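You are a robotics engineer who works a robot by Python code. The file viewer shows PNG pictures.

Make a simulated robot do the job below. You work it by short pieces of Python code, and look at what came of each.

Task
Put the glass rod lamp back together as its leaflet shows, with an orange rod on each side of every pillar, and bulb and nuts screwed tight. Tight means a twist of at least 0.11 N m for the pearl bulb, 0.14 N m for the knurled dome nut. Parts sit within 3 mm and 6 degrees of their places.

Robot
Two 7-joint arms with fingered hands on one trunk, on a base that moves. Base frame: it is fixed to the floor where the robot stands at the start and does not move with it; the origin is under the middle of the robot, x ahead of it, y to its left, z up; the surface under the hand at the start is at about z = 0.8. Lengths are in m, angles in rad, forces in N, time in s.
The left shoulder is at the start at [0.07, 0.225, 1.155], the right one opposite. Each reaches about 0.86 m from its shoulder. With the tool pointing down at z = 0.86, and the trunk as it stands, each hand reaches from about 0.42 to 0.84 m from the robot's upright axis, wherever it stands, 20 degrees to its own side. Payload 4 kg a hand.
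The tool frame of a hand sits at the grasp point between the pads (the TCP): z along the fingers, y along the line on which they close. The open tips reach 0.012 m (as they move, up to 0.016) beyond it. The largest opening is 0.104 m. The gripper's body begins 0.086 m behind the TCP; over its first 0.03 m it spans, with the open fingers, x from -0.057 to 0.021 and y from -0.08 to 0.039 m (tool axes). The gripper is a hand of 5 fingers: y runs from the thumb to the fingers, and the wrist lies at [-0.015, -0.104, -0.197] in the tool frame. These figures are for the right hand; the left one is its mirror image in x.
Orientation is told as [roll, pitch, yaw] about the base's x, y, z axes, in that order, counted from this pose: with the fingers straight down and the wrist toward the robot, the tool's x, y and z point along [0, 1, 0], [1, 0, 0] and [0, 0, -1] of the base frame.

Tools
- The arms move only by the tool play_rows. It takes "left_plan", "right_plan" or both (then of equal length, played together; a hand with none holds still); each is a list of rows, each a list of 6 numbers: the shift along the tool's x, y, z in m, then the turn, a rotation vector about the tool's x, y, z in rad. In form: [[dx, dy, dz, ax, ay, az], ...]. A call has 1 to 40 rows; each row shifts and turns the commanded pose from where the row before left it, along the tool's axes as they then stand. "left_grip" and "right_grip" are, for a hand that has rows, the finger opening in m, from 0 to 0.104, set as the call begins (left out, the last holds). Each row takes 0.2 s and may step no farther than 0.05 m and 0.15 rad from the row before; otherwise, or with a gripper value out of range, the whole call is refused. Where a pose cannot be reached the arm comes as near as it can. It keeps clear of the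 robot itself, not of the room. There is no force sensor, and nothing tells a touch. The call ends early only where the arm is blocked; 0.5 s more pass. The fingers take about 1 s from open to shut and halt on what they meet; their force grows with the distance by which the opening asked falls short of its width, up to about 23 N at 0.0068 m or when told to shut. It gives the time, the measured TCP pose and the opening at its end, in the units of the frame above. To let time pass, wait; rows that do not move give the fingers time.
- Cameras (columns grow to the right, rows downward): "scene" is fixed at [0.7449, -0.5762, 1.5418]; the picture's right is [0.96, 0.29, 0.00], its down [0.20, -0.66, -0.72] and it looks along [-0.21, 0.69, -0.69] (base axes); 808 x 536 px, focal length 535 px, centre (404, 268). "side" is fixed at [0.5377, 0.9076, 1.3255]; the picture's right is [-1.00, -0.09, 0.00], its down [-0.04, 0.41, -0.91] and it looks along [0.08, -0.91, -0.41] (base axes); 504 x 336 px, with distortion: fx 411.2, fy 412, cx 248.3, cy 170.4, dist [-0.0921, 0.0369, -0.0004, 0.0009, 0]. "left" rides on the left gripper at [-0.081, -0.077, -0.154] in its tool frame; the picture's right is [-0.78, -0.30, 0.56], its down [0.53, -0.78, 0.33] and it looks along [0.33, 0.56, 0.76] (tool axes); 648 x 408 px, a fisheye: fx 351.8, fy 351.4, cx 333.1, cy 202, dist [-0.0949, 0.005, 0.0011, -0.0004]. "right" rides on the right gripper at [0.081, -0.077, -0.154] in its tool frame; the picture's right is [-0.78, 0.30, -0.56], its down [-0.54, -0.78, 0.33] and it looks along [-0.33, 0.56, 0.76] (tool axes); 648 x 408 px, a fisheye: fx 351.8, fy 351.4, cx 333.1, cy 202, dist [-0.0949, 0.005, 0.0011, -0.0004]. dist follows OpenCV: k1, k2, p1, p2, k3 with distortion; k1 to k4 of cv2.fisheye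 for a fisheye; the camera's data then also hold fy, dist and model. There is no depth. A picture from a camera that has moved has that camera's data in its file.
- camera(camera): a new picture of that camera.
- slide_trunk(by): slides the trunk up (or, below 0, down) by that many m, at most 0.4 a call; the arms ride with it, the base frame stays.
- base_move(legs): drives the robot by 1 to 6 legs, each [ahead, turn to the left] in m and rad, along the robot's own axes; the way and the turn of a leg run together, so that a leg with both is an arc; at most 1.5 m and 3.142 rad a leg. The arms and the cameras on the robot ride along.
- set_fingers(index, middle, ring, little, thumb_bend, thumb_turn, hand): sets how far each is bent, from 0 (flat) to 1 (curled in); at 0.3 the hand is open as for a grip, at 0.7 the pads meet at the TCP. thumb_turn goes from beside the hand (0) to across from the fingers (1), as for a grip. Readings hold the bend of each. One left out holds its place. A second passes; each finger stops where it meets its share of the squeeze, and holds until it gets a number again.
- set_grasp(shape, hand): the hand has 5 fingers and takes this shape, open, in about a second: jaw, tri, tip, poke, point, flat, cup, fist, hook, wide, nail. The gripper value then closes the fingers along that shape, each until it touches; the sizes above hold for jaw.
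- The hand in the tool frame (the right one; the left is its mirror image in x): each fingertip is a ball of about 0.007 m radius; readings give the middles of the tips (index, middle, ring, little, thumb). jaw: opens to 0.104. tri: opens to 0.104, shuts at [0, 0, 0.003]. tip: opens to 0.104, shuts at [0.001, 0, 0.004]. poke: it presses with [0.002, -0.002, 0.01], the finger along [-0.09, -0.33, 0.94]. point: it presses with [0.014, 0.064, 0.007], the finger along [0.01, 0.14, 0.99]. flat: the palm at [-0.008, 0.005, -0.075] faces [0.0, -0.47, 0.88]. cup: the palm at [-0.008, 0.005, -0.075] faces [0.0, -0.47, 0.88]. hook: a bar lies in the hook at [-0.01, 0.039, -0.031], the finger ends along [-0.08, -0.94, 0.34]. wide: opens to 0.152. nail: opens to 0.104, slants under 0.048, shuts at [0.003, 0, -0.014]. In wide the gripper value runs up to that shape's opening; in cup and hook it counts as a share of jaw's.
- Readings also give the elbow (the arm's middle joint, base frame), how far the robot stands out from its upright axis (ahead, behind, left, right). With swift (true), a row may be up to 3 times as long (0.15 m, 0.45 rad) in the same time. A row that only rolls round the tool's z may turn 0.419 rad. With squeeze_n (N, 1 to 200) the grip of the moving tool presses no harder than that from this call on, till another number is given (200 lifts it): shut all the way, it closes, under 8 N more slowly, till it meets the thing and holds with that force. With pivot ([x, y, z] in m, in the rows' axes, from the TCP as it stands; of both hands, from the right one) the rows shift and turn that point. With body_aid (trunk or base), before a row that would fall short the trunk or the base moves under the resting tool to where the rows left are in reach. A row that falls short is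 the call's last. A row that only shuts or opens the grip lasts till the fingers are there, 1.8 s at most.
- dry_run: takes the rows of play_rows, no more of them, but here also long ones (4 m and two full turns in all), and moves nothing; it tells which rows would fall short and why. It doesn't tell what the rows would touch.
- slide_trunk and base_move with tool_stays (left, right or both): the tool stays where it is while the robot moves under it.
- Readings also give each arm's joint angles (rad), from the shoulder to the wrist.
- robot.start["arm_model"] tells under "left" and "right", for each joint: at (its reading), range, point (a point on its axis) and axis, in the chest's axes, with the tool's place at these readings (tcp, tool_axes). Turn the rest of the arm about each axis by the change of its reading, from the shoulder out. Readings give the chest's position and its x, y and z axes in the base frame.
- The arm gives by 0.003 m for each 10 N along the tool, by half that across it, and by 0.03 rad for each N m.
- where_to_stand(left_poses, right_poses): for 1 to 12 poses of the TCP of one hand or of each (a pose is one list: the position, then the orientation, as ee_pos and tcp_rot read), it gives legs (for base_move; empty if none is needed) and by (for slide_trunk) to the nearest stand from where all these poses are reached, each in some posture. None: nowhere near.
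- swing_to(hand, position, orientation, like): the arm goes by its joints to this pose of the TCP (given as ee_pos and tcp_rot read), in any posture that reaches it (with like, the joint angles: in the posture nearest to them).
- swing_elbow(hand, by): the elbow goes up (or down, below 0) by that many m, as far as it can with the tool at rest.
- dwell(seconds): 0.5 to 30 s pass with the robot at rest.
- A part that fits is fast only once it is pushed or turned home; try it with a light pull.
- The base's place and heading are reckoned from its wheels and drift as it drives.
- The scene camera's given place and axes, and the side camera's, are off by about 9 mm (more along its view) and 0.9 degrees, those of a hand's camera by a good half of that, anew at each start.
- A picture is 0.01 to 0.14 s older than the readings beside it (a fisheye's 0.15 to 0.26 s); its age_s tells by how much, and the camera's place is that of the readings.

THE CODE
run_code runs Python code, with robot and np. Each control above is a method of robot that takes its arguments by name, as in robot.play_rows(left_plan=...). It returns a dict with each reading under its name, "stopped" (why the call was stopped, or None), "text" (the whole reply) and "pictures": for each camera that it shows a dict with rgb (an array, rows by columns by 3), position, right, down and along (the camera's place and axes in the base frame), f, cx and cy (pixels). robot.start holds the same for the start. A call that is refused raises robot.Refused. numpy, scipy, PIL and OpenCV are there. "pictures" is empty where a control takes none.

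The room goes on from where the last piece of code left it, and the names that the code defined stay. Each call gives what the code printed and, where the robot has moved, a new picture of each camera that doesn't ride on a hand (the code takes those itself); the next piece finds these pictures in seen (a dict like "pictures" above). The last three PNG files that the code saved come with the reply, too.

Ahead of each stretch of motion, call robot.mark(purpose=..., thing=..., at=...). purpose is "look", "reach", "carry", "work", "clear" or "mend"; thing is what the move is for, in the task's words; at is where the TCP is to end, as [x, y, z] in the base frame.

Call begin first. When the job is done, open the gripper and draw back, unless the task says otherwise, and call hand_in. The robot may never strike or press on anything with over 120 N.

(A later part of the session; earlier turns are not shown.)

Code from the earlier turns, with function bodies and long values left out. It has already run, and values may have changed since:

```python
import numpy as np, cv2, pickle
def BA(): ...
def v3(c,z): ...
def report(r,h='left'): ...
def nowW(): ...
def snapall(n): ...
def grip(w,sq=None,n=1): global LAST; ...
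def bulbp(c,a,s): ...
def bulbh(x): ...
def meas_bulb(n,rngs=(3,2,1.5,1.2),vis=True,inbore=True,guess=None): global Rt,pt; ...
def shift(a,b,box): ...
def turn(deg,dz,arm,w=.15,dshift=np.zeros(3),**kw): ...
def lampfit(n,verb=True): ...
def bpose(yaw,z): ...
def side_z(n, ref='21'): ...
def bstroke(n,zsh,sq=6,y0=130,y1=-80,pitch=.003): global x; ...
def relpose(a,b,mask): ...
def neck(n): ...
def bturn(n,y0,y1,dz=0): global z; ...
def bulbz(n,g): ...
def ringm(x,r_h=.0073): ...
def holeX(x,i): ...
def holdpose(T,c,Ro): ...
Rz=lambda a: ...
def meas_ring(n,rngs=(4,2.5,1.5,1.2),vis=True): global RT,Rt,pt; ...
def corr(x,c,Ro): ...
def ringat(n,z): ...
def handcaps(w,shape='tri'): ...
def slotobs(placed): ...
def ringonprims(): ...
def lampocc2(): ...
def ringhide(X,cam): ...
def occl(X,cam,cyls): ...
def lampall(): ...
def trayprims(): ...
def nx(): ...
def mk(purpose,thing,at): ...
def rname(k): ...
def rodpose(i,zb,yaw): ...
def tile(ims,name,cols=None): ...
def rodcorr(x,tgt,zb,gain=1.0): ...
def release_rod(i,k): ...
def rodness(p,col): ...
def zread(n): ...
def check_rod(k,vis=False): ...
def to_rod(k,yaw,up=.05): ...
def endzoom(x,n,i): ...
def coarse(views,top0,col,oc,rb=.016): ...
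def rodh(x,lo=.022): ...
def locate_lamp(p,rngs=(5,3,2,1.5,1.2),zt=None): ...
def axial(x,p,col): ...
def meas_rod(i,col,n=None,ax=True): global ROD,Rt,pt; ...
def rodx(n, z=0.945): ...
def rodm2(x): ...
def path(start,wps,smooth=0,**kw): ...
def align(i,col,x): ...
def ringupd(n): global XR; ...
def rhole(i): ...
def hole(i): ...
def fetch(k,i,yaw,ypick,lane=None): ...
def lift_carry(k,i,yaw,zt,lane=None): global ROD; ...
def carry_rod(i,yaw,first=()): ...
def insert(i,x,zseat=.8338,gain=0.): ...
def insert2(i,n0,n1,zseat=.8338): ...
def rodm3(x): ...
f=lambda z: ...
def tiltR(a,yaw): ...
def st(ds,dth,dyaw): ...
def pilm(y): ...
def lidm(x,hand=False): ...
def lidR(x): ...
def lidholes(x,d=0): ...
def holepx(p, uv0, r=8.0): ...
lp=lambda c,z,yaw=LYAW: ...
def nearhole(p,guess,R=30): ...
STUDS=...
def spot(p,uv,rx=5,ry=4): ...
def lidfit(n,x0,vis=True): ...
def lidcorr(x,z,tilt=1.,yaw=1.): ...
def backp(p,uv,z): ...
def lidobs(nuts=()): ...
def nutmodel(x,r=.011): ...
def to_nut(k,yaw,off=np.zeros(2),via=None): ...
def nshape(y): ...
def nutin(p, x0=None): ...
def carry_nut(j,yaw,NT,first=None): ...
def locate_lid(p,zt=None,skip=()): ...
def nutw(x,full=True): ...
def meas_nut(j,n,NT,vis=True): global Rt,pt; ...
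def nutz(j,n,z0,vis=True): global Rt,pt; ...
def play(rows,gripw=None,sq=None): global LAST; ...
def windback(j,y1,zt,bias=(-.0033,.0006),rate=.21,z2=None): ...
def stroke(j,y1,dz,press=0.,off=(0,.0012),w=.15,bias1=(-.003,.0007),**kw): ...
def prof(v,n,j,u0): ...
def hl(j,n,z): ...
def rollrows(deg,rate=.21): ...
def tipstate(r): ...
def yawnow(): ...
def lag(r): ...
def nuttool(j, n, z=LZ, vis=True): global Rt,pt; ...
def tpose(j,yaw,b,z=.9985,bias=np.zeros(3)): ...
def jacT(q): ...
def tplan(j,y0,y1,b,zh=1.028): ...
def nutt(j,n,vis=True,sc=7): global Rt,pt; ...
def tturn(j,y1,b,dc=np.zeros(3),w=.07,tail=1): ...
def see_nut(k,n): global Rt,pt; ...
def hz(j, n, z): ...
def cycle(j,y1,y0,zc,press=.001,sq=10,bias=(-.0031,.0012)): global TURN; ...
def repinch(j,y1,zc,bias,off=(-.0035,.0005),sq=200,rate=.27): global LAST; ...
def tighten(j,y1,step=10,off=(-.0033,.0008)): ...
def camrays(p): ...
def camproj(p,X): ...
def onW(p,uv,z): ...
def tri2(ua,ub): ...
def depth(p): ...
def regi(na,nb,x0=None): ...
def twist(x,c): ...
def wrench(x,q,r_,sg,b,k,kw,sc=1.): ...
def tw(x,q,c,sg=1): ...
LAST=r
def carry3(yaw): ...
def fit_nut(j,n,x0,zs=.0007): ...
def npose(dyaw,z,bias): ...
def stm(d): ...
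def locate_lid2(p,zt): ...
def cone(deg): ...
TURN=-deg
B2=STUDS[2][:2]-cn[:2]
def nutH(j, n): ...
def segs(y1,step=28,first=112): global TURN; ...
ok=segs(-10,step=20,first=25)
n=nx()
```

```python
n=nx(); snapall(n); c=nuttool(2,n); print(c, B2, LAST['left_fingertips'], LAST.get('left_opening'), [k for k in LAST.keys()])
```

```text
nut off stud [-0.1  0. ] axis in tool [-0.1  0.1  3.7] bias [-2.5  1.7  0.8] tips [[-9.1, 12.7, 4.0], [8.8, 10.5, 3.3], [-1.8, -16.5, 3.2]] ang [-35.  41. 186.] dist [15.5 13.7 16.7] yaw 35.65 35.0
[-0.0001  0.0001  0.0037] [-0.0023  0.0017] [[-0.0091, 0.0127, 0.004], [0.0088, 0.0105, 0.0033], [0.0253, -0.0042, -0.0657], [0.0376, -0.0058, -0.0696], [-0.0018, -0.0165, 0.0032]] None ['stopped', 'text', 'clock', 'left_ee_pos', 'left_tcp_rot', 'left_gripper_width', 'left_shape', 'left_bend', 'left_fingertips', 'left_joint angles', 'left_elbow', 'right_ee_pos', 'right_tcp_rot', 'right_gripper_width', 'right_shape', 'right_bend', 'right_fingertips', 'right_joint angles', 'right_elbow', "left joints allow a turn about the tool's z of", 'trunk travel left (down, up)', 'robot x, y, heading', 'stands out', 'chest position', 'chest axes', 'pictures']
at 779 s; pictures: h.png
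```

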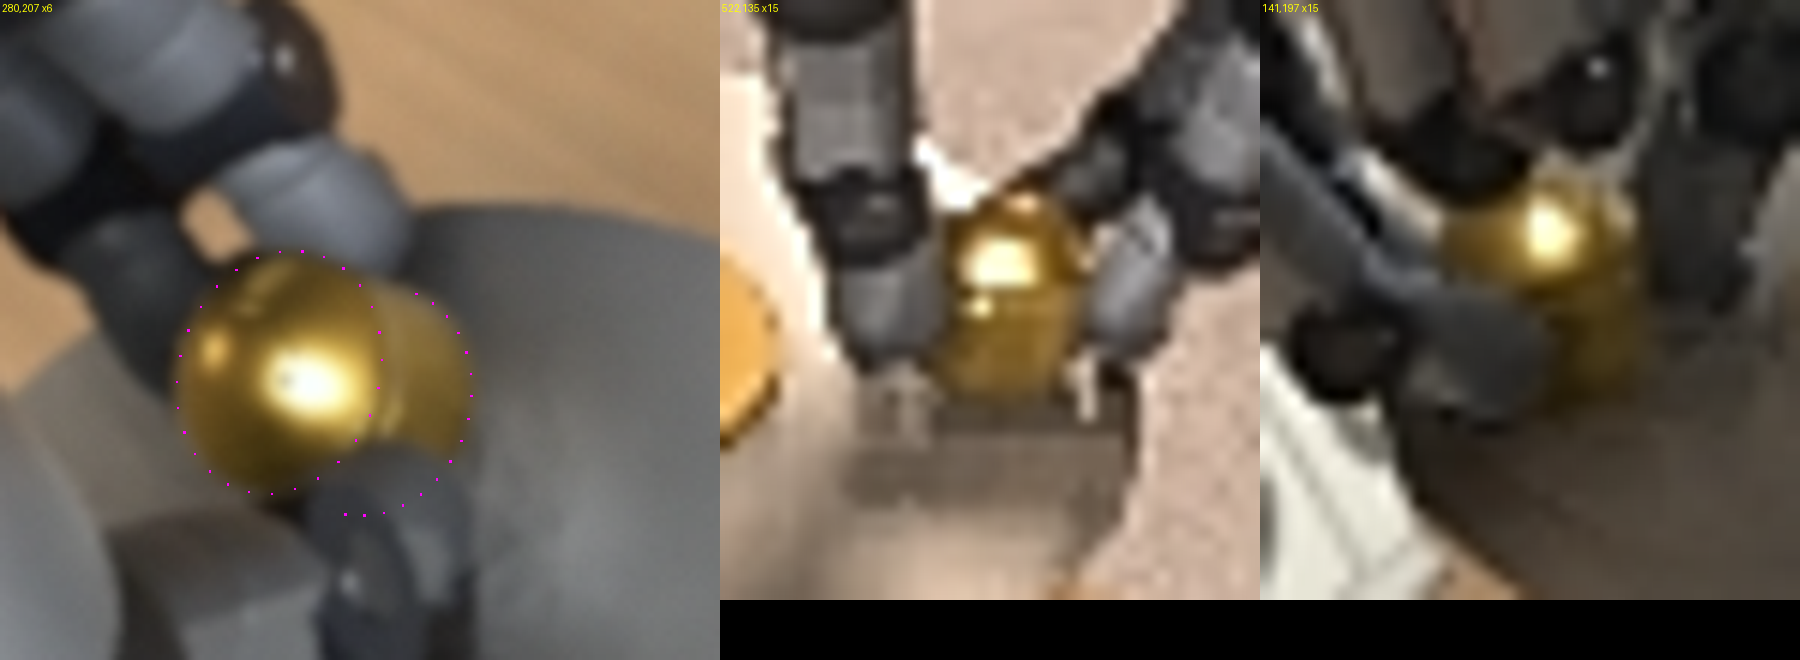

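```python
mk('work','knurled dome nut',v3(STUDS[2][:2],1.003))
r=play([[0.]*6]*2+[[.0017,0.,0.,0.,0.,0.]]*2+[[0.]*6]*3,.031,200)
n=nx(); snapall(n); c=nuttool(2,n)
```

```text
t=781.7 stop=None left W=[0.7285 0.3644 1.0033] rpy=[ 0.1 -0.1 35.5] w=0.0297 err=[-2.5  2.5  1.3  2.   0.3  8. ] q=[1.503, 1.459, -1.621, 1.482, 0.956, -1.197, 1.257]
nut off stud [-0.4  0.5] axis in tool [-1.4  0.9  4.7] bias [-2.3 -0.   1.7] tips [[-8.0, 22.2, 4.7], [9.4, 22.9, 2.8], [-0.5, -22.9, 2.9]] ang [-17.  26. 178.] dist [22.3 24.5 23.8] yaw 35.56 35.0
at 782 s; pictures: scene, side, h.png
```

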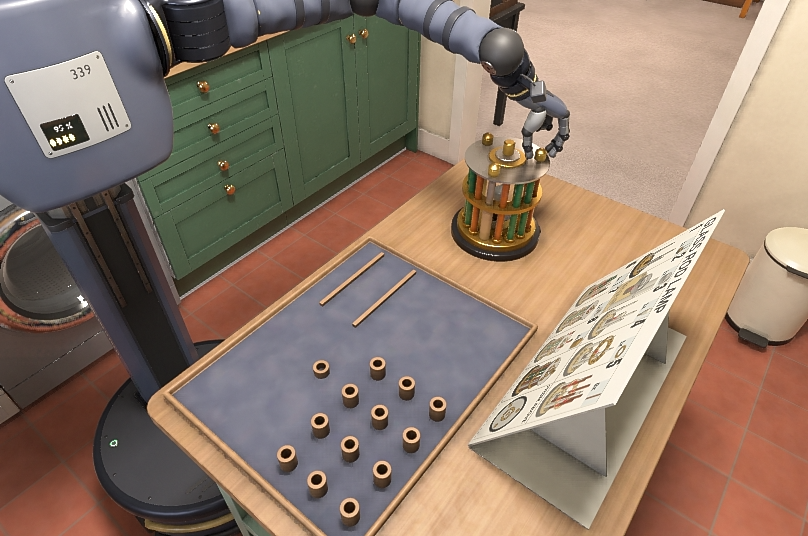

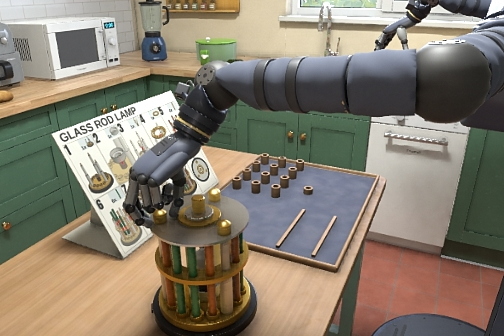

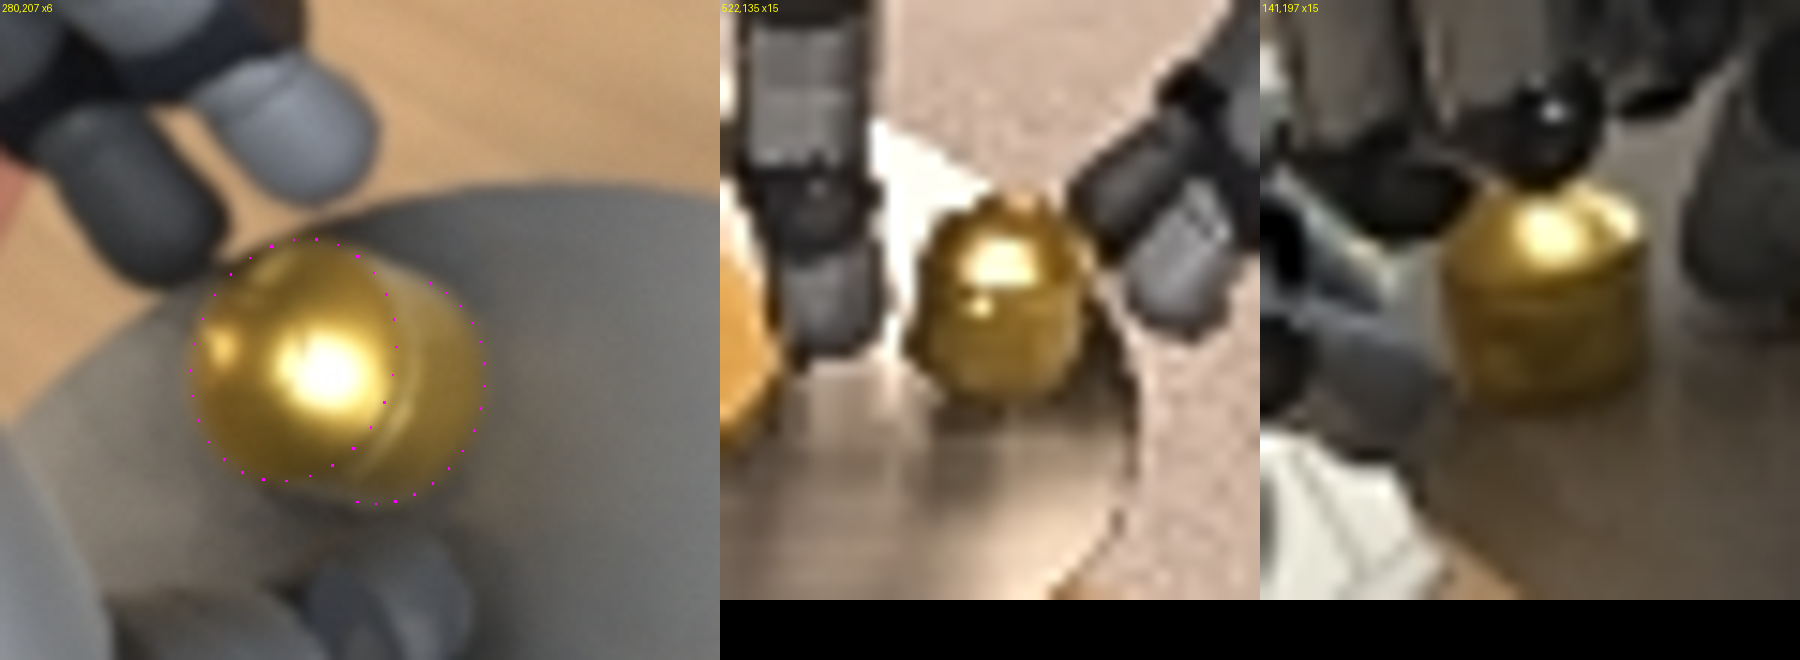

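```python
r=play([[.0021,0.0003,0.0005,0.,0.,0.]]+[[0.]*6]*3)
n=nx(); snapall(n); c=nuttool(2,n)
```

```text
t=783.0 stop=None left W=[0.7289 0.3659 1.0028] rpy=[ 0.1 -0.1 35.5] w=0.0315 err=[-1.1  2.1  1.3  2.   0.3  8. ] q=[1.501, 1.463, -1.621, 1.482, 0.958, -1.196, 1.255]
nut off stud [-0.2  0.9] axis in tool [-3.4  0.4  3.8] bias [-1.8  0.4  1.3] tips [[-8.0, 22.2, 4.7], [9.4, 22.9, 2.8], [-0.5, -22.9, 2.9]] ang [-12.  30. 173.] dist [22.3 25.9 23.5] yaw 35.58 35.0
at 783 s; pictures: scene, side, h.png
```

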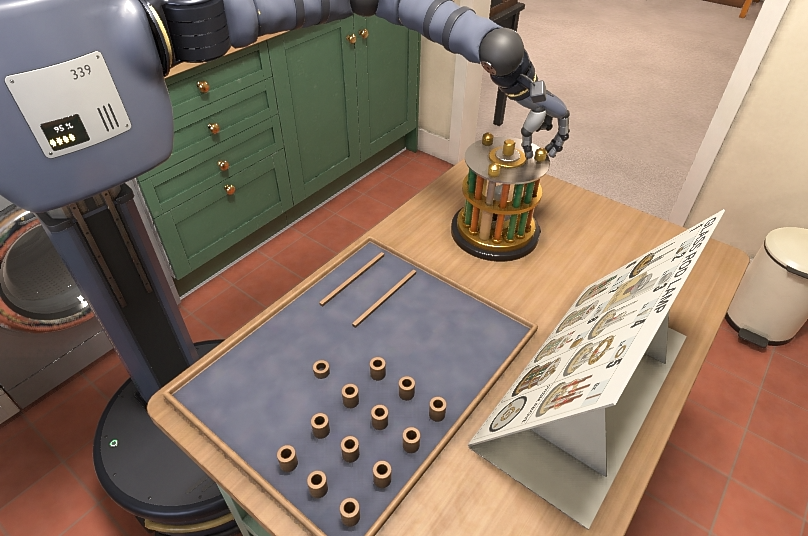

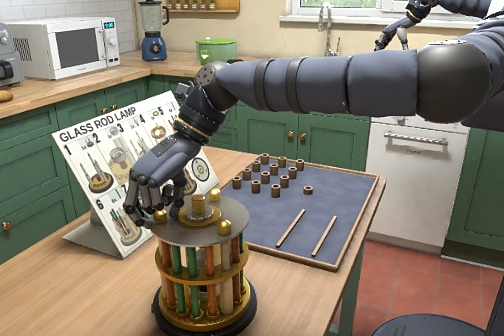

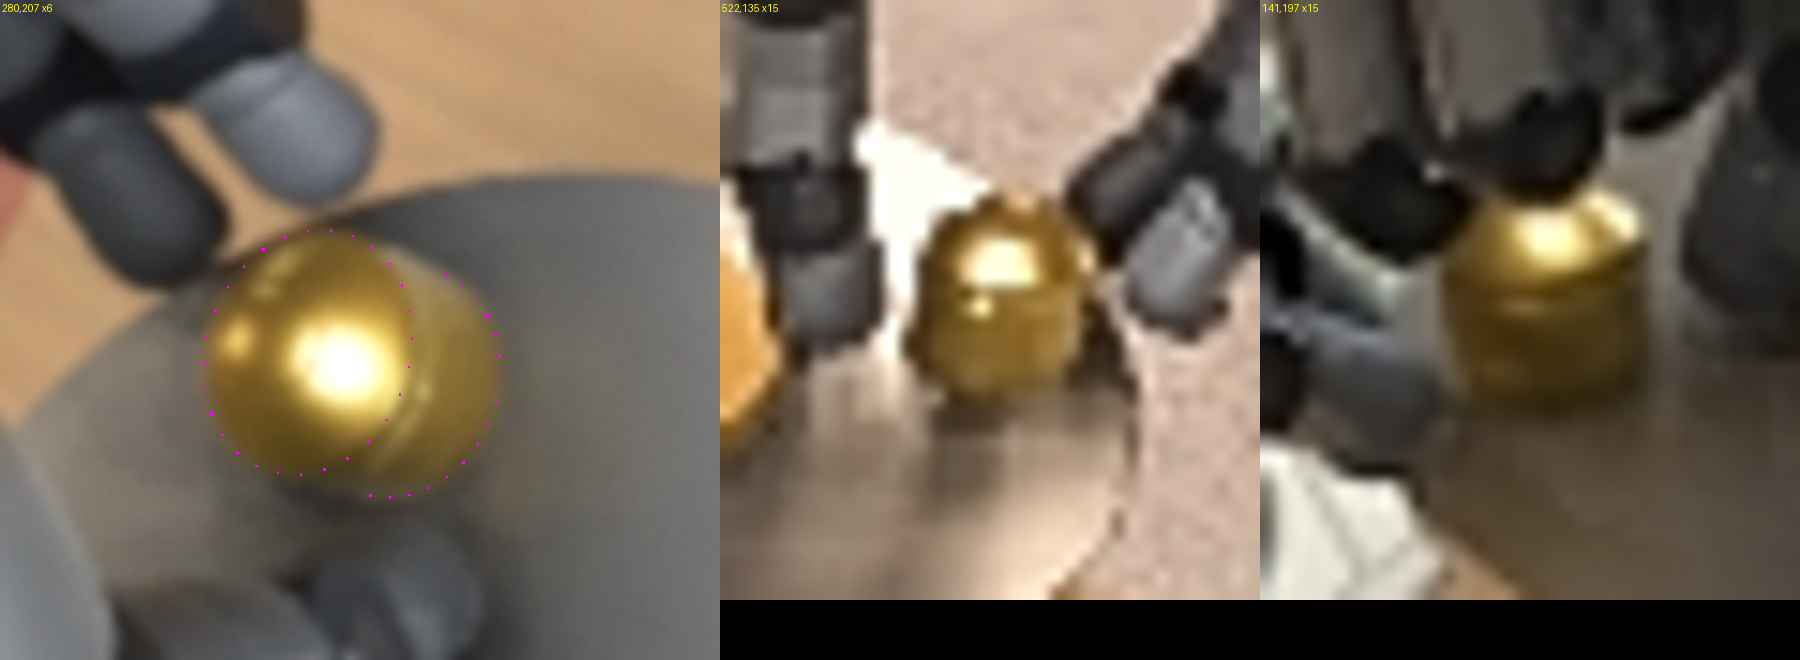

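```python
r=robot.set_fingers(index=.76,thumb_bend=.76,hand='left'); LAST=r; print(tipstate(r))
r=stroke(2,13,0,off=(-.0034,.0004),bias1=None,w=.11,tail=4); print(tipstate(r))
n0=nx(); snapall(n0); c0_=nuttool(2,n0)
```

```text
[[-6.8, 14.0, 2.1], [9.4, 22.9, 2.8], [0.0, -16.9, 4.1]]
t=785.8 stop=None left W=[0.731  0.3694 1.0039] rpy=[-0.2  0.2 13.8] w=0.0153 err=[-0.1  5.   2.4 -3.8  2.2 14. ] q=[1.478, 1.538, -1.599, 1.464, 1.134, -0.953, 0.796]
[[-6.8, 14.0, 2.1], [9.4, 22.9, 2.8], [-0.3, -15.5, 5.2]]
nut off stud [-0.5  0.7] axis in tool [-6.6 -0.3  4.2] bias [-2.2  3.5  1.7] tips [[-6.8, 14.0, 2.1], [9.4, 22.9, 2.8], [-0.3, -15.5, 5.2]] ang [ -1.  35. 157.] dist [14.3 28.2 16.4] yaw 14.04 13.0
at 786 s; pictures: scene, side, h.png
```

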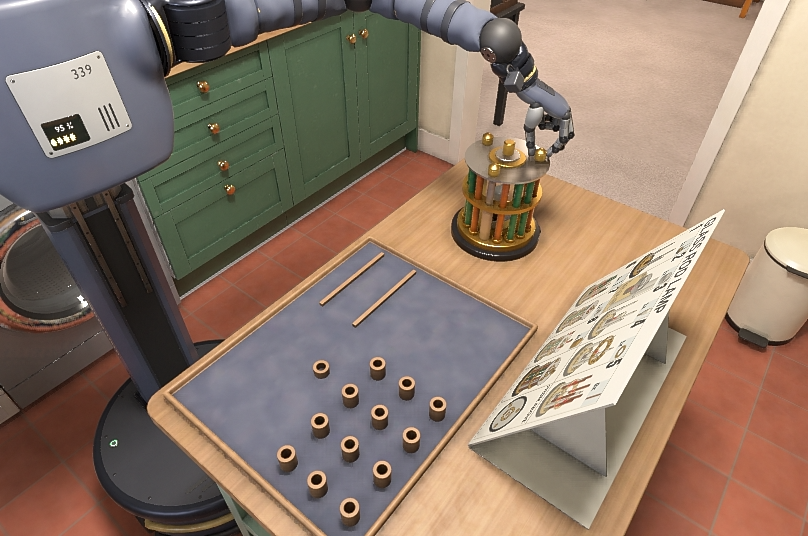

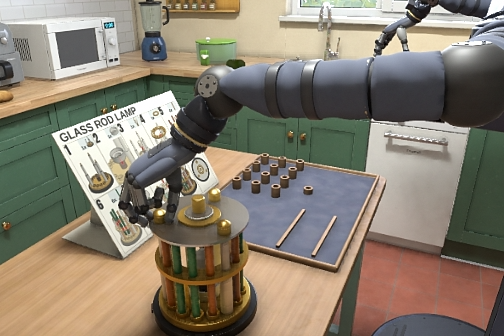

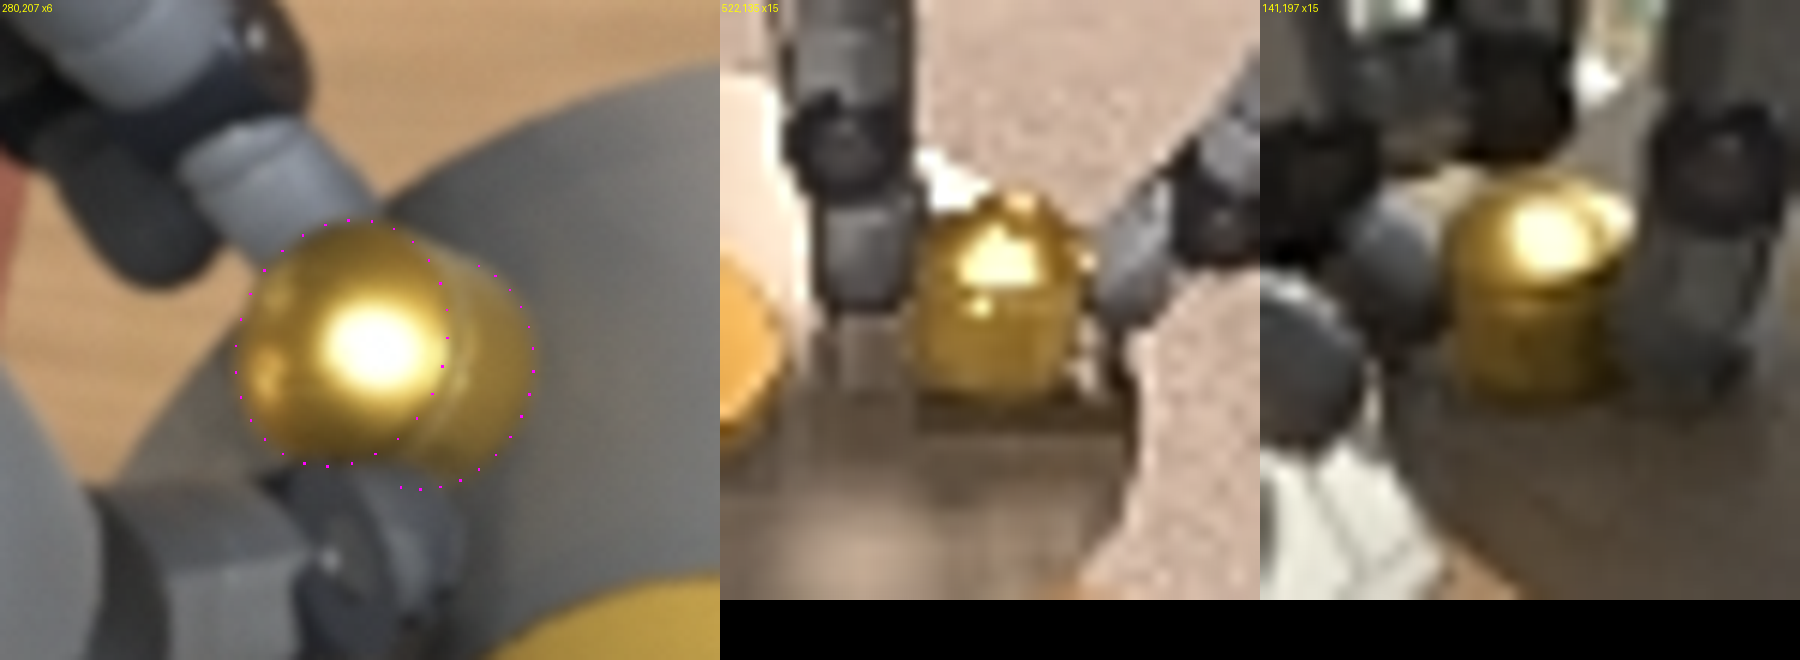

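```python
r=stroke(2,9,0,off=(-.0034,.0004),bias1=None,w=.11,tail=4); print(tipstate(r))
n0=nx(); snapall(n0); c0_=nuttool(2,n0)
```

```text
t=786.9 stop=None left W=[0.7307 0.3696 1.0033] rpy=[-0.  -0.1  9.8] w=0.0152 err=[-0.6  5.1  1.8 -0.  -1.  13.8] q=[1.473, 1.546, -1.595, 1.45, 1.183, -0.911, 0.693]
[[-6.7, 13.4, 2.1], [9.4, 22.9, 2.8], [-0.3, -15.5, 5.2]]
nut off stud [-0.3  1. ] axis in tool [-7.1 -0.6  3.8] bias [-1.7  4.4  1.3] tips [[-6.7, 13.4, 2.1], [9.4, 22.9, 2.8], [-0.3, -15.5, 5.2]] ang [  2.  35. 155.] dist [14.  28.7 16.4] yaw 9.94 9.0
at 787 s; pictures: scene, side, h.png
```

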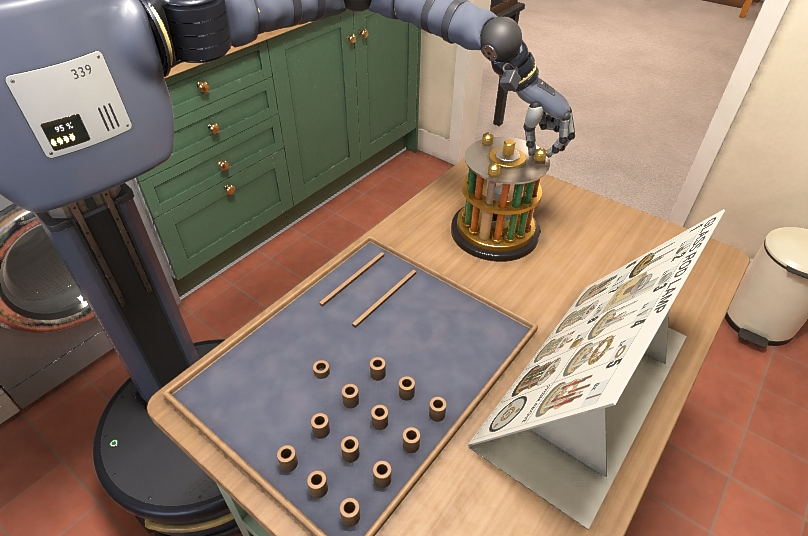

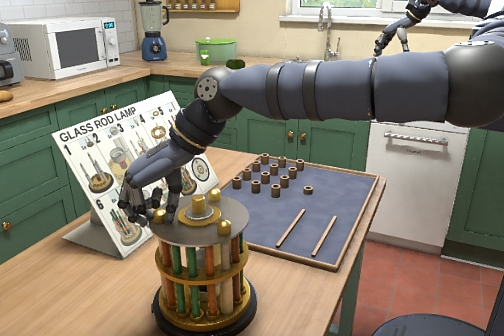

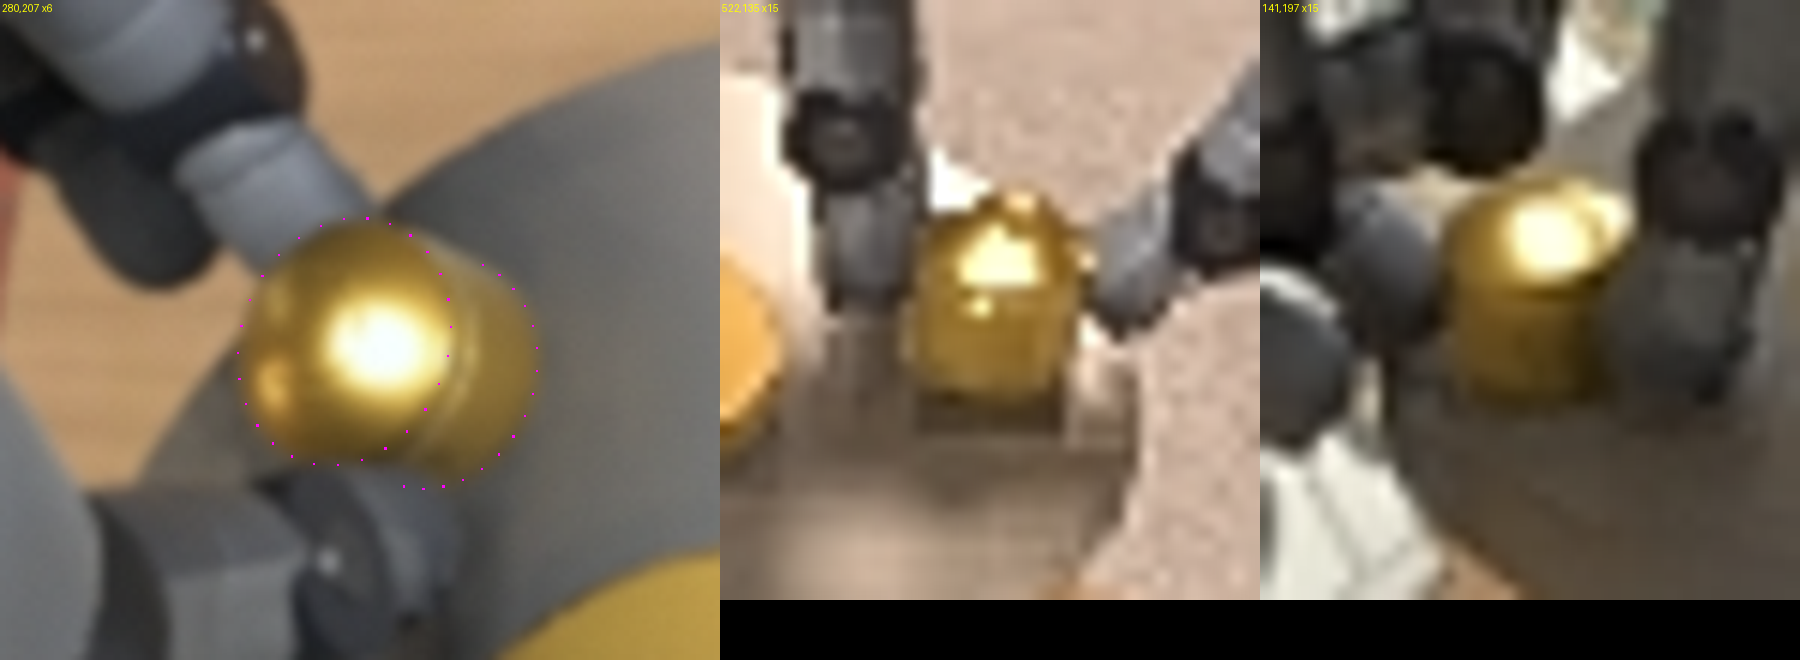

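```python
mk('clear','knurled dome nut',nowW()[0])
r=play([[0.]*6]*9,.031); n=nx(); snapall(n); x=regi(n0,n); print('twist',tw(x,r['left_joint angles'],c0_)); c=nuttool(2,n)
```

```text
t=788.8 stop=None left W=[0.7305 0.3664 1.0026] rpy=[ 0.  -0.3  9.3] w=0.0329 err=[-0.9  1.9  1.1  1.7 -5.8  5.8] q=[1.471, 1.548, -1.597, 1.459, 1.18, -0.904, 0.696]
223 224 hand moved (tool axes) mm [-2.22 -1.59  0.09] mrad [-3.93  0.45  6.56] [ 8313  7383 11175     0  9342] res 0.0051
force on hand [8.5 9.6 0.2] couple [173. -47. -90.]
twist 0.09
nut off stud [-0.5  0.8] axis in tool [-5.1  0.7  3.4] bias [-2.8  1.9  0.9] tips [[-9.2, 23.0, 3.5], [8.7, 22.5, 3.9], [-0.6, -22.9, 3.0]] ang [-10.  32. 169.] dist [22.7 25.8 24. ] yaw 9.53 9.0
at 789 s; pictures: scene, side, h.png
```

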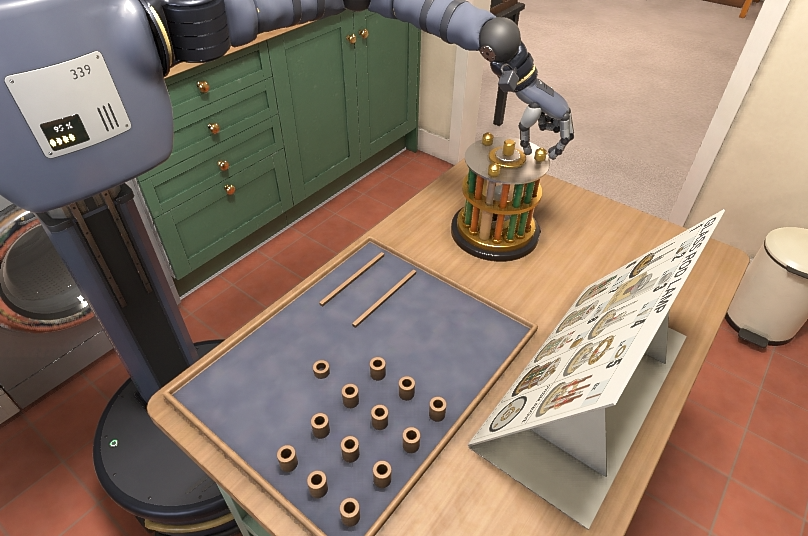

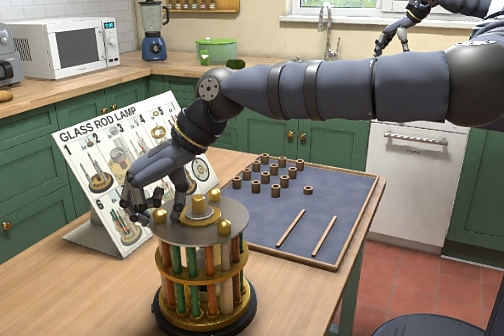

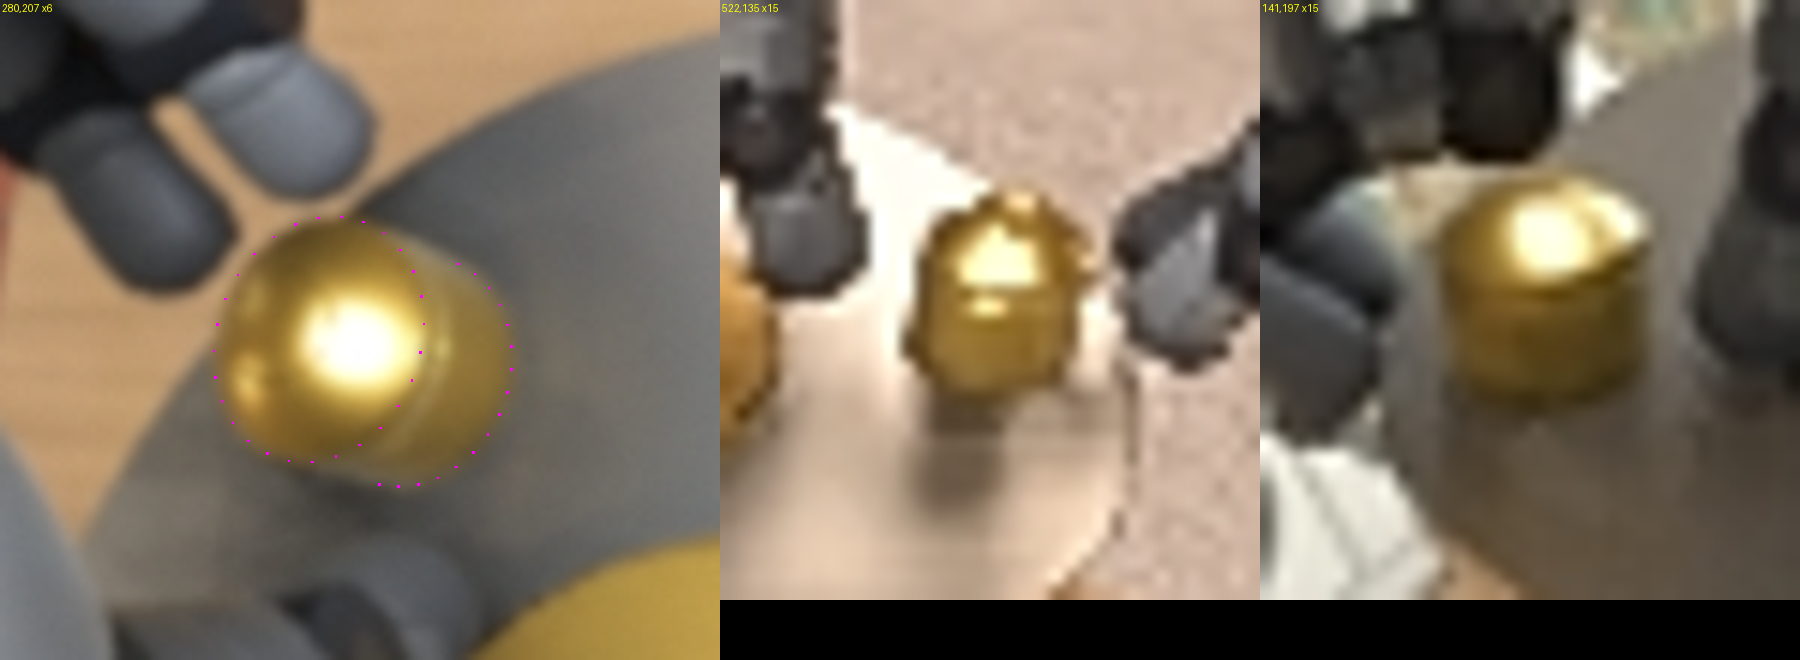

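```python
np.set_printoptions(precision=4,suppress=True,linewidth=200)
for nm in ['EV','EVS','DX','SER','NO','NOPEN']:
    v=globals()[nm]
    print(nm,type(v),len(v) if hasattr(v,'__len__') else '')
    try:
        it=v.items() if isinstance(v,dict) else enumerate(v)
        for k,a in it: print('  ',k,str(a)[:400])
    except Exception as e_: print(v)
```

```text
EV <class 'list'> 4
   0 ('rel0', '188', '190', array([-0.2675,  3.4222,  0.2351,  0.4743, -0.7576, 58.7506]), [1.679, 1.417, -1.813, 0.859, 2.278, -1.712, -1.923])
   1 ('close0', '190', '191', array([ 0.4651, -3.0378, -0.2458,  1.2441,  1.1336, -5.0125]), [1.681, 1.414, -1.813, 0.852, 2.276, -1.712, -1.925])
   2 ('rel0b', '192', '193', array([ 0.5322,  3.5564, -0.4173, -2.5164, -0.1082,  5.3523]), [1.642, 1.288, -1.81, 0.71, 2.208, -1.901, -2.246])
   3 ('rel1', '197', '198', array([-2.9846,  3.7141, -1.443 , -0.641 , -3.2723,  7.3069]), [1.578, 1.452, -1.684, 1.225, 2.238, -1.267, -1.328])
EVS <class 'list'> 9
   0 ('close1 14N', '150', '151', [1.78, 1.396, -1.936, 1.822, 0.948, -1.597, 1.883], (-2.6, 2.0, 2.5), -1, 0)
   1 ('rel pic5', '155', '156', [1.719, 1.69, -1.829, 1.733, 1.48, -0.818, 0.097], (-5.8, 3.8, 2.5), 1, 0)
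   2 ('pull', '158', '159', [1.716, 1.686, -1.82, 1.744, 1.47, -0.828, 0.115], (-0.3, 1.8, 3.2), 1, 0)
   3 ('rel tilt', '165', '166', [1.526, 1.689, -1.805, 2.11, 0.44, -0.89, 0.356], (3.5, -1.0, 6.5), 1, 45)
   4 ('close0a', '181', '182', [1.768, 1.754, -1.789, 1.357, 2.077, -1.157, -1.016], (-3.8, 4.1, 3.8), -1, 0)
   5 ('close0b', '190', '191', [1.681, 1.415, -1.813, 0.855, 2.276, -1.712, -1.925], (-4.8, 4.4, 3.5), -1, 0)
   6 ('rel0b', '192', '193', [1.642, 1.286, -1.81, 0.704, 2.206, -1.902, -2.248], (-3.7, 5.3, 3.3), 1, 0)
   7 ('close1b', '195', '196', [1.606, 1.58, -1.705, 1.446, 2.065, -1.011, -0.882], (-4.2, 4.8, 3.4), -1, 0)
   8 ('rel1b', '197', '198', [1.58, 1.453, -1.685, 1.223, 2.236, -1.265, -1.328], (-6.8, 4.7, 3.2), 1, 0)
DX <class 'dict'> 9
   close1 14N [-0.7939 -1.1306  0.1619  0.2045  0.4888  0.7117]
   rel pic5 [-1.3422  0.621  -0.5875 -0.4493 -0.1344  3.5643]
   pull [-0.7398  0.0771 -4.0042 -3.8898  0.7043 -0.0883]
   rel tilt [ 3.7344 -1.0071  4.0076  0.7911  2.199  -2.0759]
   close0a [ 1.3031 -2.4593  0.3161  1.5787  0.1471 -2.5847]
   close0b [ 0.4651 -3.0378 -0.2458  1.2441  1.1336 -5.0125]
   rel0b [ 0.5322  3.5564 -0.4173 -2.5164 -0.1082  5.3523]
   close1b [ 0.0058 -3.1935  0.1435  1.2384 -0.0977 -4.2718]
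   rel1b [-2.9846  3.7141 -1.443  -0.641  -3.2723  7.3069]
SER <class 'list'> 6
   0 ('182', np.float64(-55.000000000000085), {'stopped': None, 'text': 'clock: 647.0\nleft_ee_pos: [0.6328, 0.3867, 0.9996]\nleft_tcp_rot: [0.0, -0.001, -0.962]\nleft_gripper_width: 0.0148\nleft_shape: fingers\nleft_bend: [0.61, 0.58, 0.95, 0.96, 0.69, 1.0]\nleft_fingertips: [[-0.0073, 0.0178, 0.0047], [0.0094, 0.0237, 0.004], [0.0252, -0.0067, -0.0545], [0.036, -0.008, -0.0623], [0.0015, -0.0101, 0.0
   1 ('183', np.float64(-65.00000000000009), {'stopped': None, 'text': "clock: 647.8\nleft_ee_pos: [0.6333, 0.3866, 0.9994]\nleft_tcp_rot: [0.0, 0.0, -1.132]\nleft_gripper_width: 0.0153\nleft_shape: fingers\nleft_bend: [0.61, 0.58, 0.95, 0.96, 0.69, 1.0]\nleft_fingertips: [[-0.0071, 0.0191, 0.0043], [0.0094, 0.0237, 0.004], [0.0252, -0.0067, -0.0545], [0.036, -0.008, -0.0623], [-0.0003, -0.0101, 0.004]
   2 ('184', np.float64(-75.00000000000009), {'stopped': None, 'text': "clock: 648.5\nleft_ee_pos: [0.6334, 0.3864, 0.9992]\nleft_tcp_rot: [0.002, -0.004, -1.307]\nleft_gripper_width: 0.0147\nleft_shape: fingers\nleft_bend: [0.61, 0.58, 0.95, 0.96, 0.69, 1.0]\nleft_fingertips: [[-0.0071, 0.0191, 0.0043], [0.009, 0.0219, 0.0038], [0.0252, -0.0067, -0.0545], [0.036, -0.008, -0.0623], [-0.0018, -0.011, 0.
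   3 ('185', np.float64(-85.0000000000001), {'stopped': None, 'text': "clock: 649.2\nleft_ee_pos: [0.6335, 0.3847, 0.9991]\nleft_tcp_rot: [0.004, -0.002, -1.486]\nleft_gripper_width: 0.0144\nleft_shape: fingers\nleft_bend: [0.61, 0.58, 0.95, 0.96, 0.69, 1.0]\nleft_fingertips: [[-0.0071, 0.0191, 0.0043], [0.009, 0.0219, 0.0038], [0.0252, -0.0067, -0.0545], [0.036, -0.008, -0.0623], [-0.0034, -0.0095, 0.
   4 ('186', np.float64(-95.0), {'stopped': None, 'text': "clock: 650.0\nleft_ee_pos: [0.6355, 0.3839, 0.9989]\nleft_tcp_rot: [0.009, -0.003, -1.652]\nleft_gripper_width: 0.0143\nleft_shape: fingers\nleft_bend: [0.61, 0.58, 0.95, 0.96, 0.69, 1.0]\nleft_fingertips: [[-0.0064, 0.0183, 0.0038], [0.009, 0.0219, 0.0038], [0.0252, -0.0067, -0.0545], [0.036, -0.008, -0.0623], [-0.0048, -0.0113, 0.0041]]\nleft
   5 ('187', np.float64(-104.99999999999999), {'stopped': None, 'text': "clock: 650.7\nleft_ee_pos: [0.6364, 0.3823, 0.9994]\nleft_tcp_rot: [0.006, 0.001, -1.831]\nleft_gripper_width: 0.0143\nleft_shape: fingers\nleft_bend: [0.61, 0.58, 0.95, 0.96, 0.69, 0.99]\nleft_fingertips: [[-0.0064, 0.0183, 0.0038], [0.009, 0.0219, 0.0038], [0.0252, -0.0067, -0.0545], [0.036, -0.008, -0.0623], [-0.0067, -0.0112, 
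NO <class 'str'> 3
   0 2
   1 0
   2 0
NOPEN <class 'str'> 3
   0 1
   1 8
   2 1
at 789 s; pictures: none, as the robot has not moved
```

```python
mk('work','knurled dome nut',v3(STUDS[2][:2],1.003))
r=play([[-.0013,-.0011,0.,0.,0.,0.]]+[[0.]*6]*3)
nO=nx(); snapall(nO); c=nuttool(2,nO)
```

```text
t=789.9 stop=None left W=[0.7285 0.3659 1.002 ] rpy=[ 0.  -0.3  9.3] w=0.0298 err=[-2.   2.8  0.5  1.7 -5.8  5.8] q=[1.47, 1.548, -1.595, 1.466, 1.175, -0.908, 0.703]
nut off stud [-0.3  0.6] axis in tool [-3.1  2.2  3.9] bias [-2.8  1.   1.4] tips [[-9.2, 23.0, 3.5], [8.7, 22.5, 3.9], [-0.1, -22.3, 2.5]] ang [-16.  30. 173.] dist [21.7 23.5 24.7] yaw 9.61 9.0
at 790 s; pictures: scene, side, h.png
```

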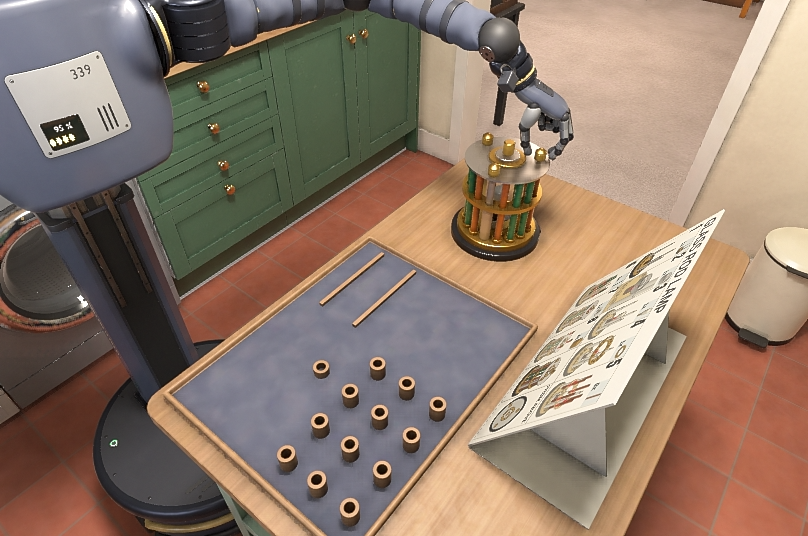

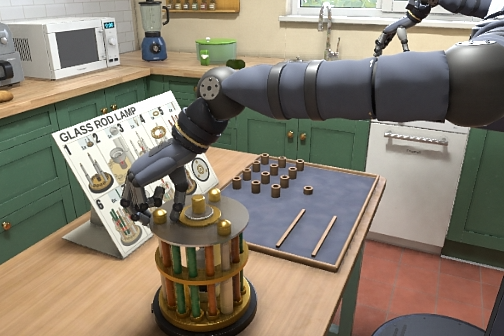

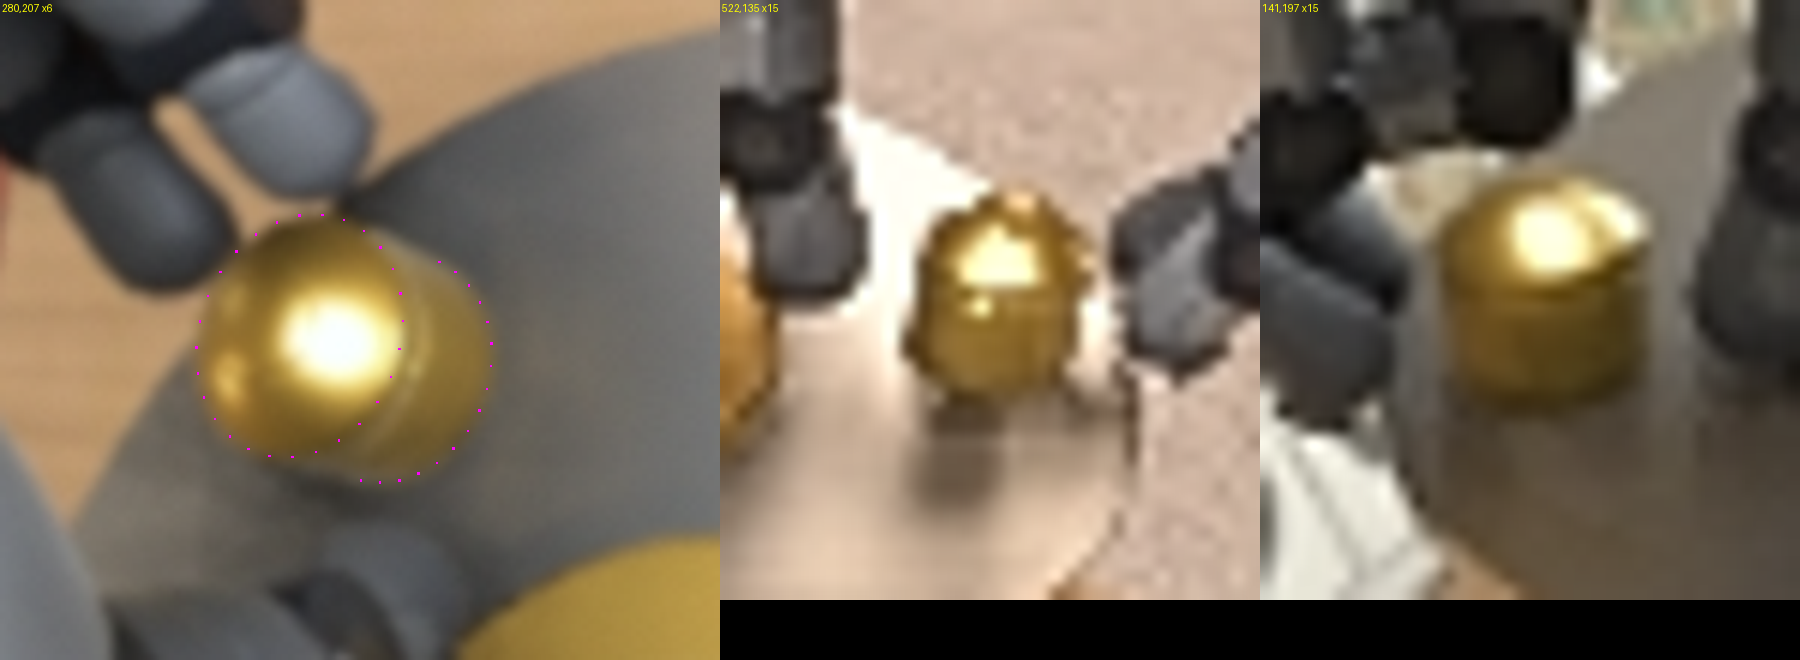

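```python
r=robot.set_fingers(index=.76,thumb_bend=.76,hand='left'); LAST=r; report(r); print(tipstate(r), r['left_bend'])
import time
n1=nx(); snapall(n1); c1=nuttool(2,n1); x=regi(nO,n1); print(tw(x,r['left_joint angles'],c1,-1))
```

```text
t=790.8 stop=None left W=[0.7285 0.3656 1.0019] rpy=[ 0.  -0.2  9.2] w=0.0164 err=[-2.   2.5  0.4  1.4 -3.8  3.8] q=[1.47, 1.548, -1.595, 1.464, 1.178, -0.908, 0.702]
[[-8.1, 16.0, 3.7], [8.7, 22.5, 3.9], [-1.1, -14.8, 3.2]] [0.64, 0.58, 0.95, 0.96, 0.68, 1.0]
nut off stud [0.3 1. ] axis in tool [-2.4  1.9  3.7] bias [-1.9  0.7  1.2] tips [[-8.1, 16.0, 3.7], [8.7, 22.5, 3.9], [-1.1, -14.8, 3.2]] ang [-22.  28. 175.] dist [15.2 23.4 16.8] yaw 9.65 9.0
225 226 hand moved (tool axes) mm [-0.78  0.1  -0.03] mrad [ 1.54 -0.53  0.28] [ 8237  7756 11777     0  9448] res 0.0044
force on hand [-2.9  0.5  0.1] couple [ 56.  -3. -14.]
0.014
at 791 s; pictures: scene, side, h.png
```

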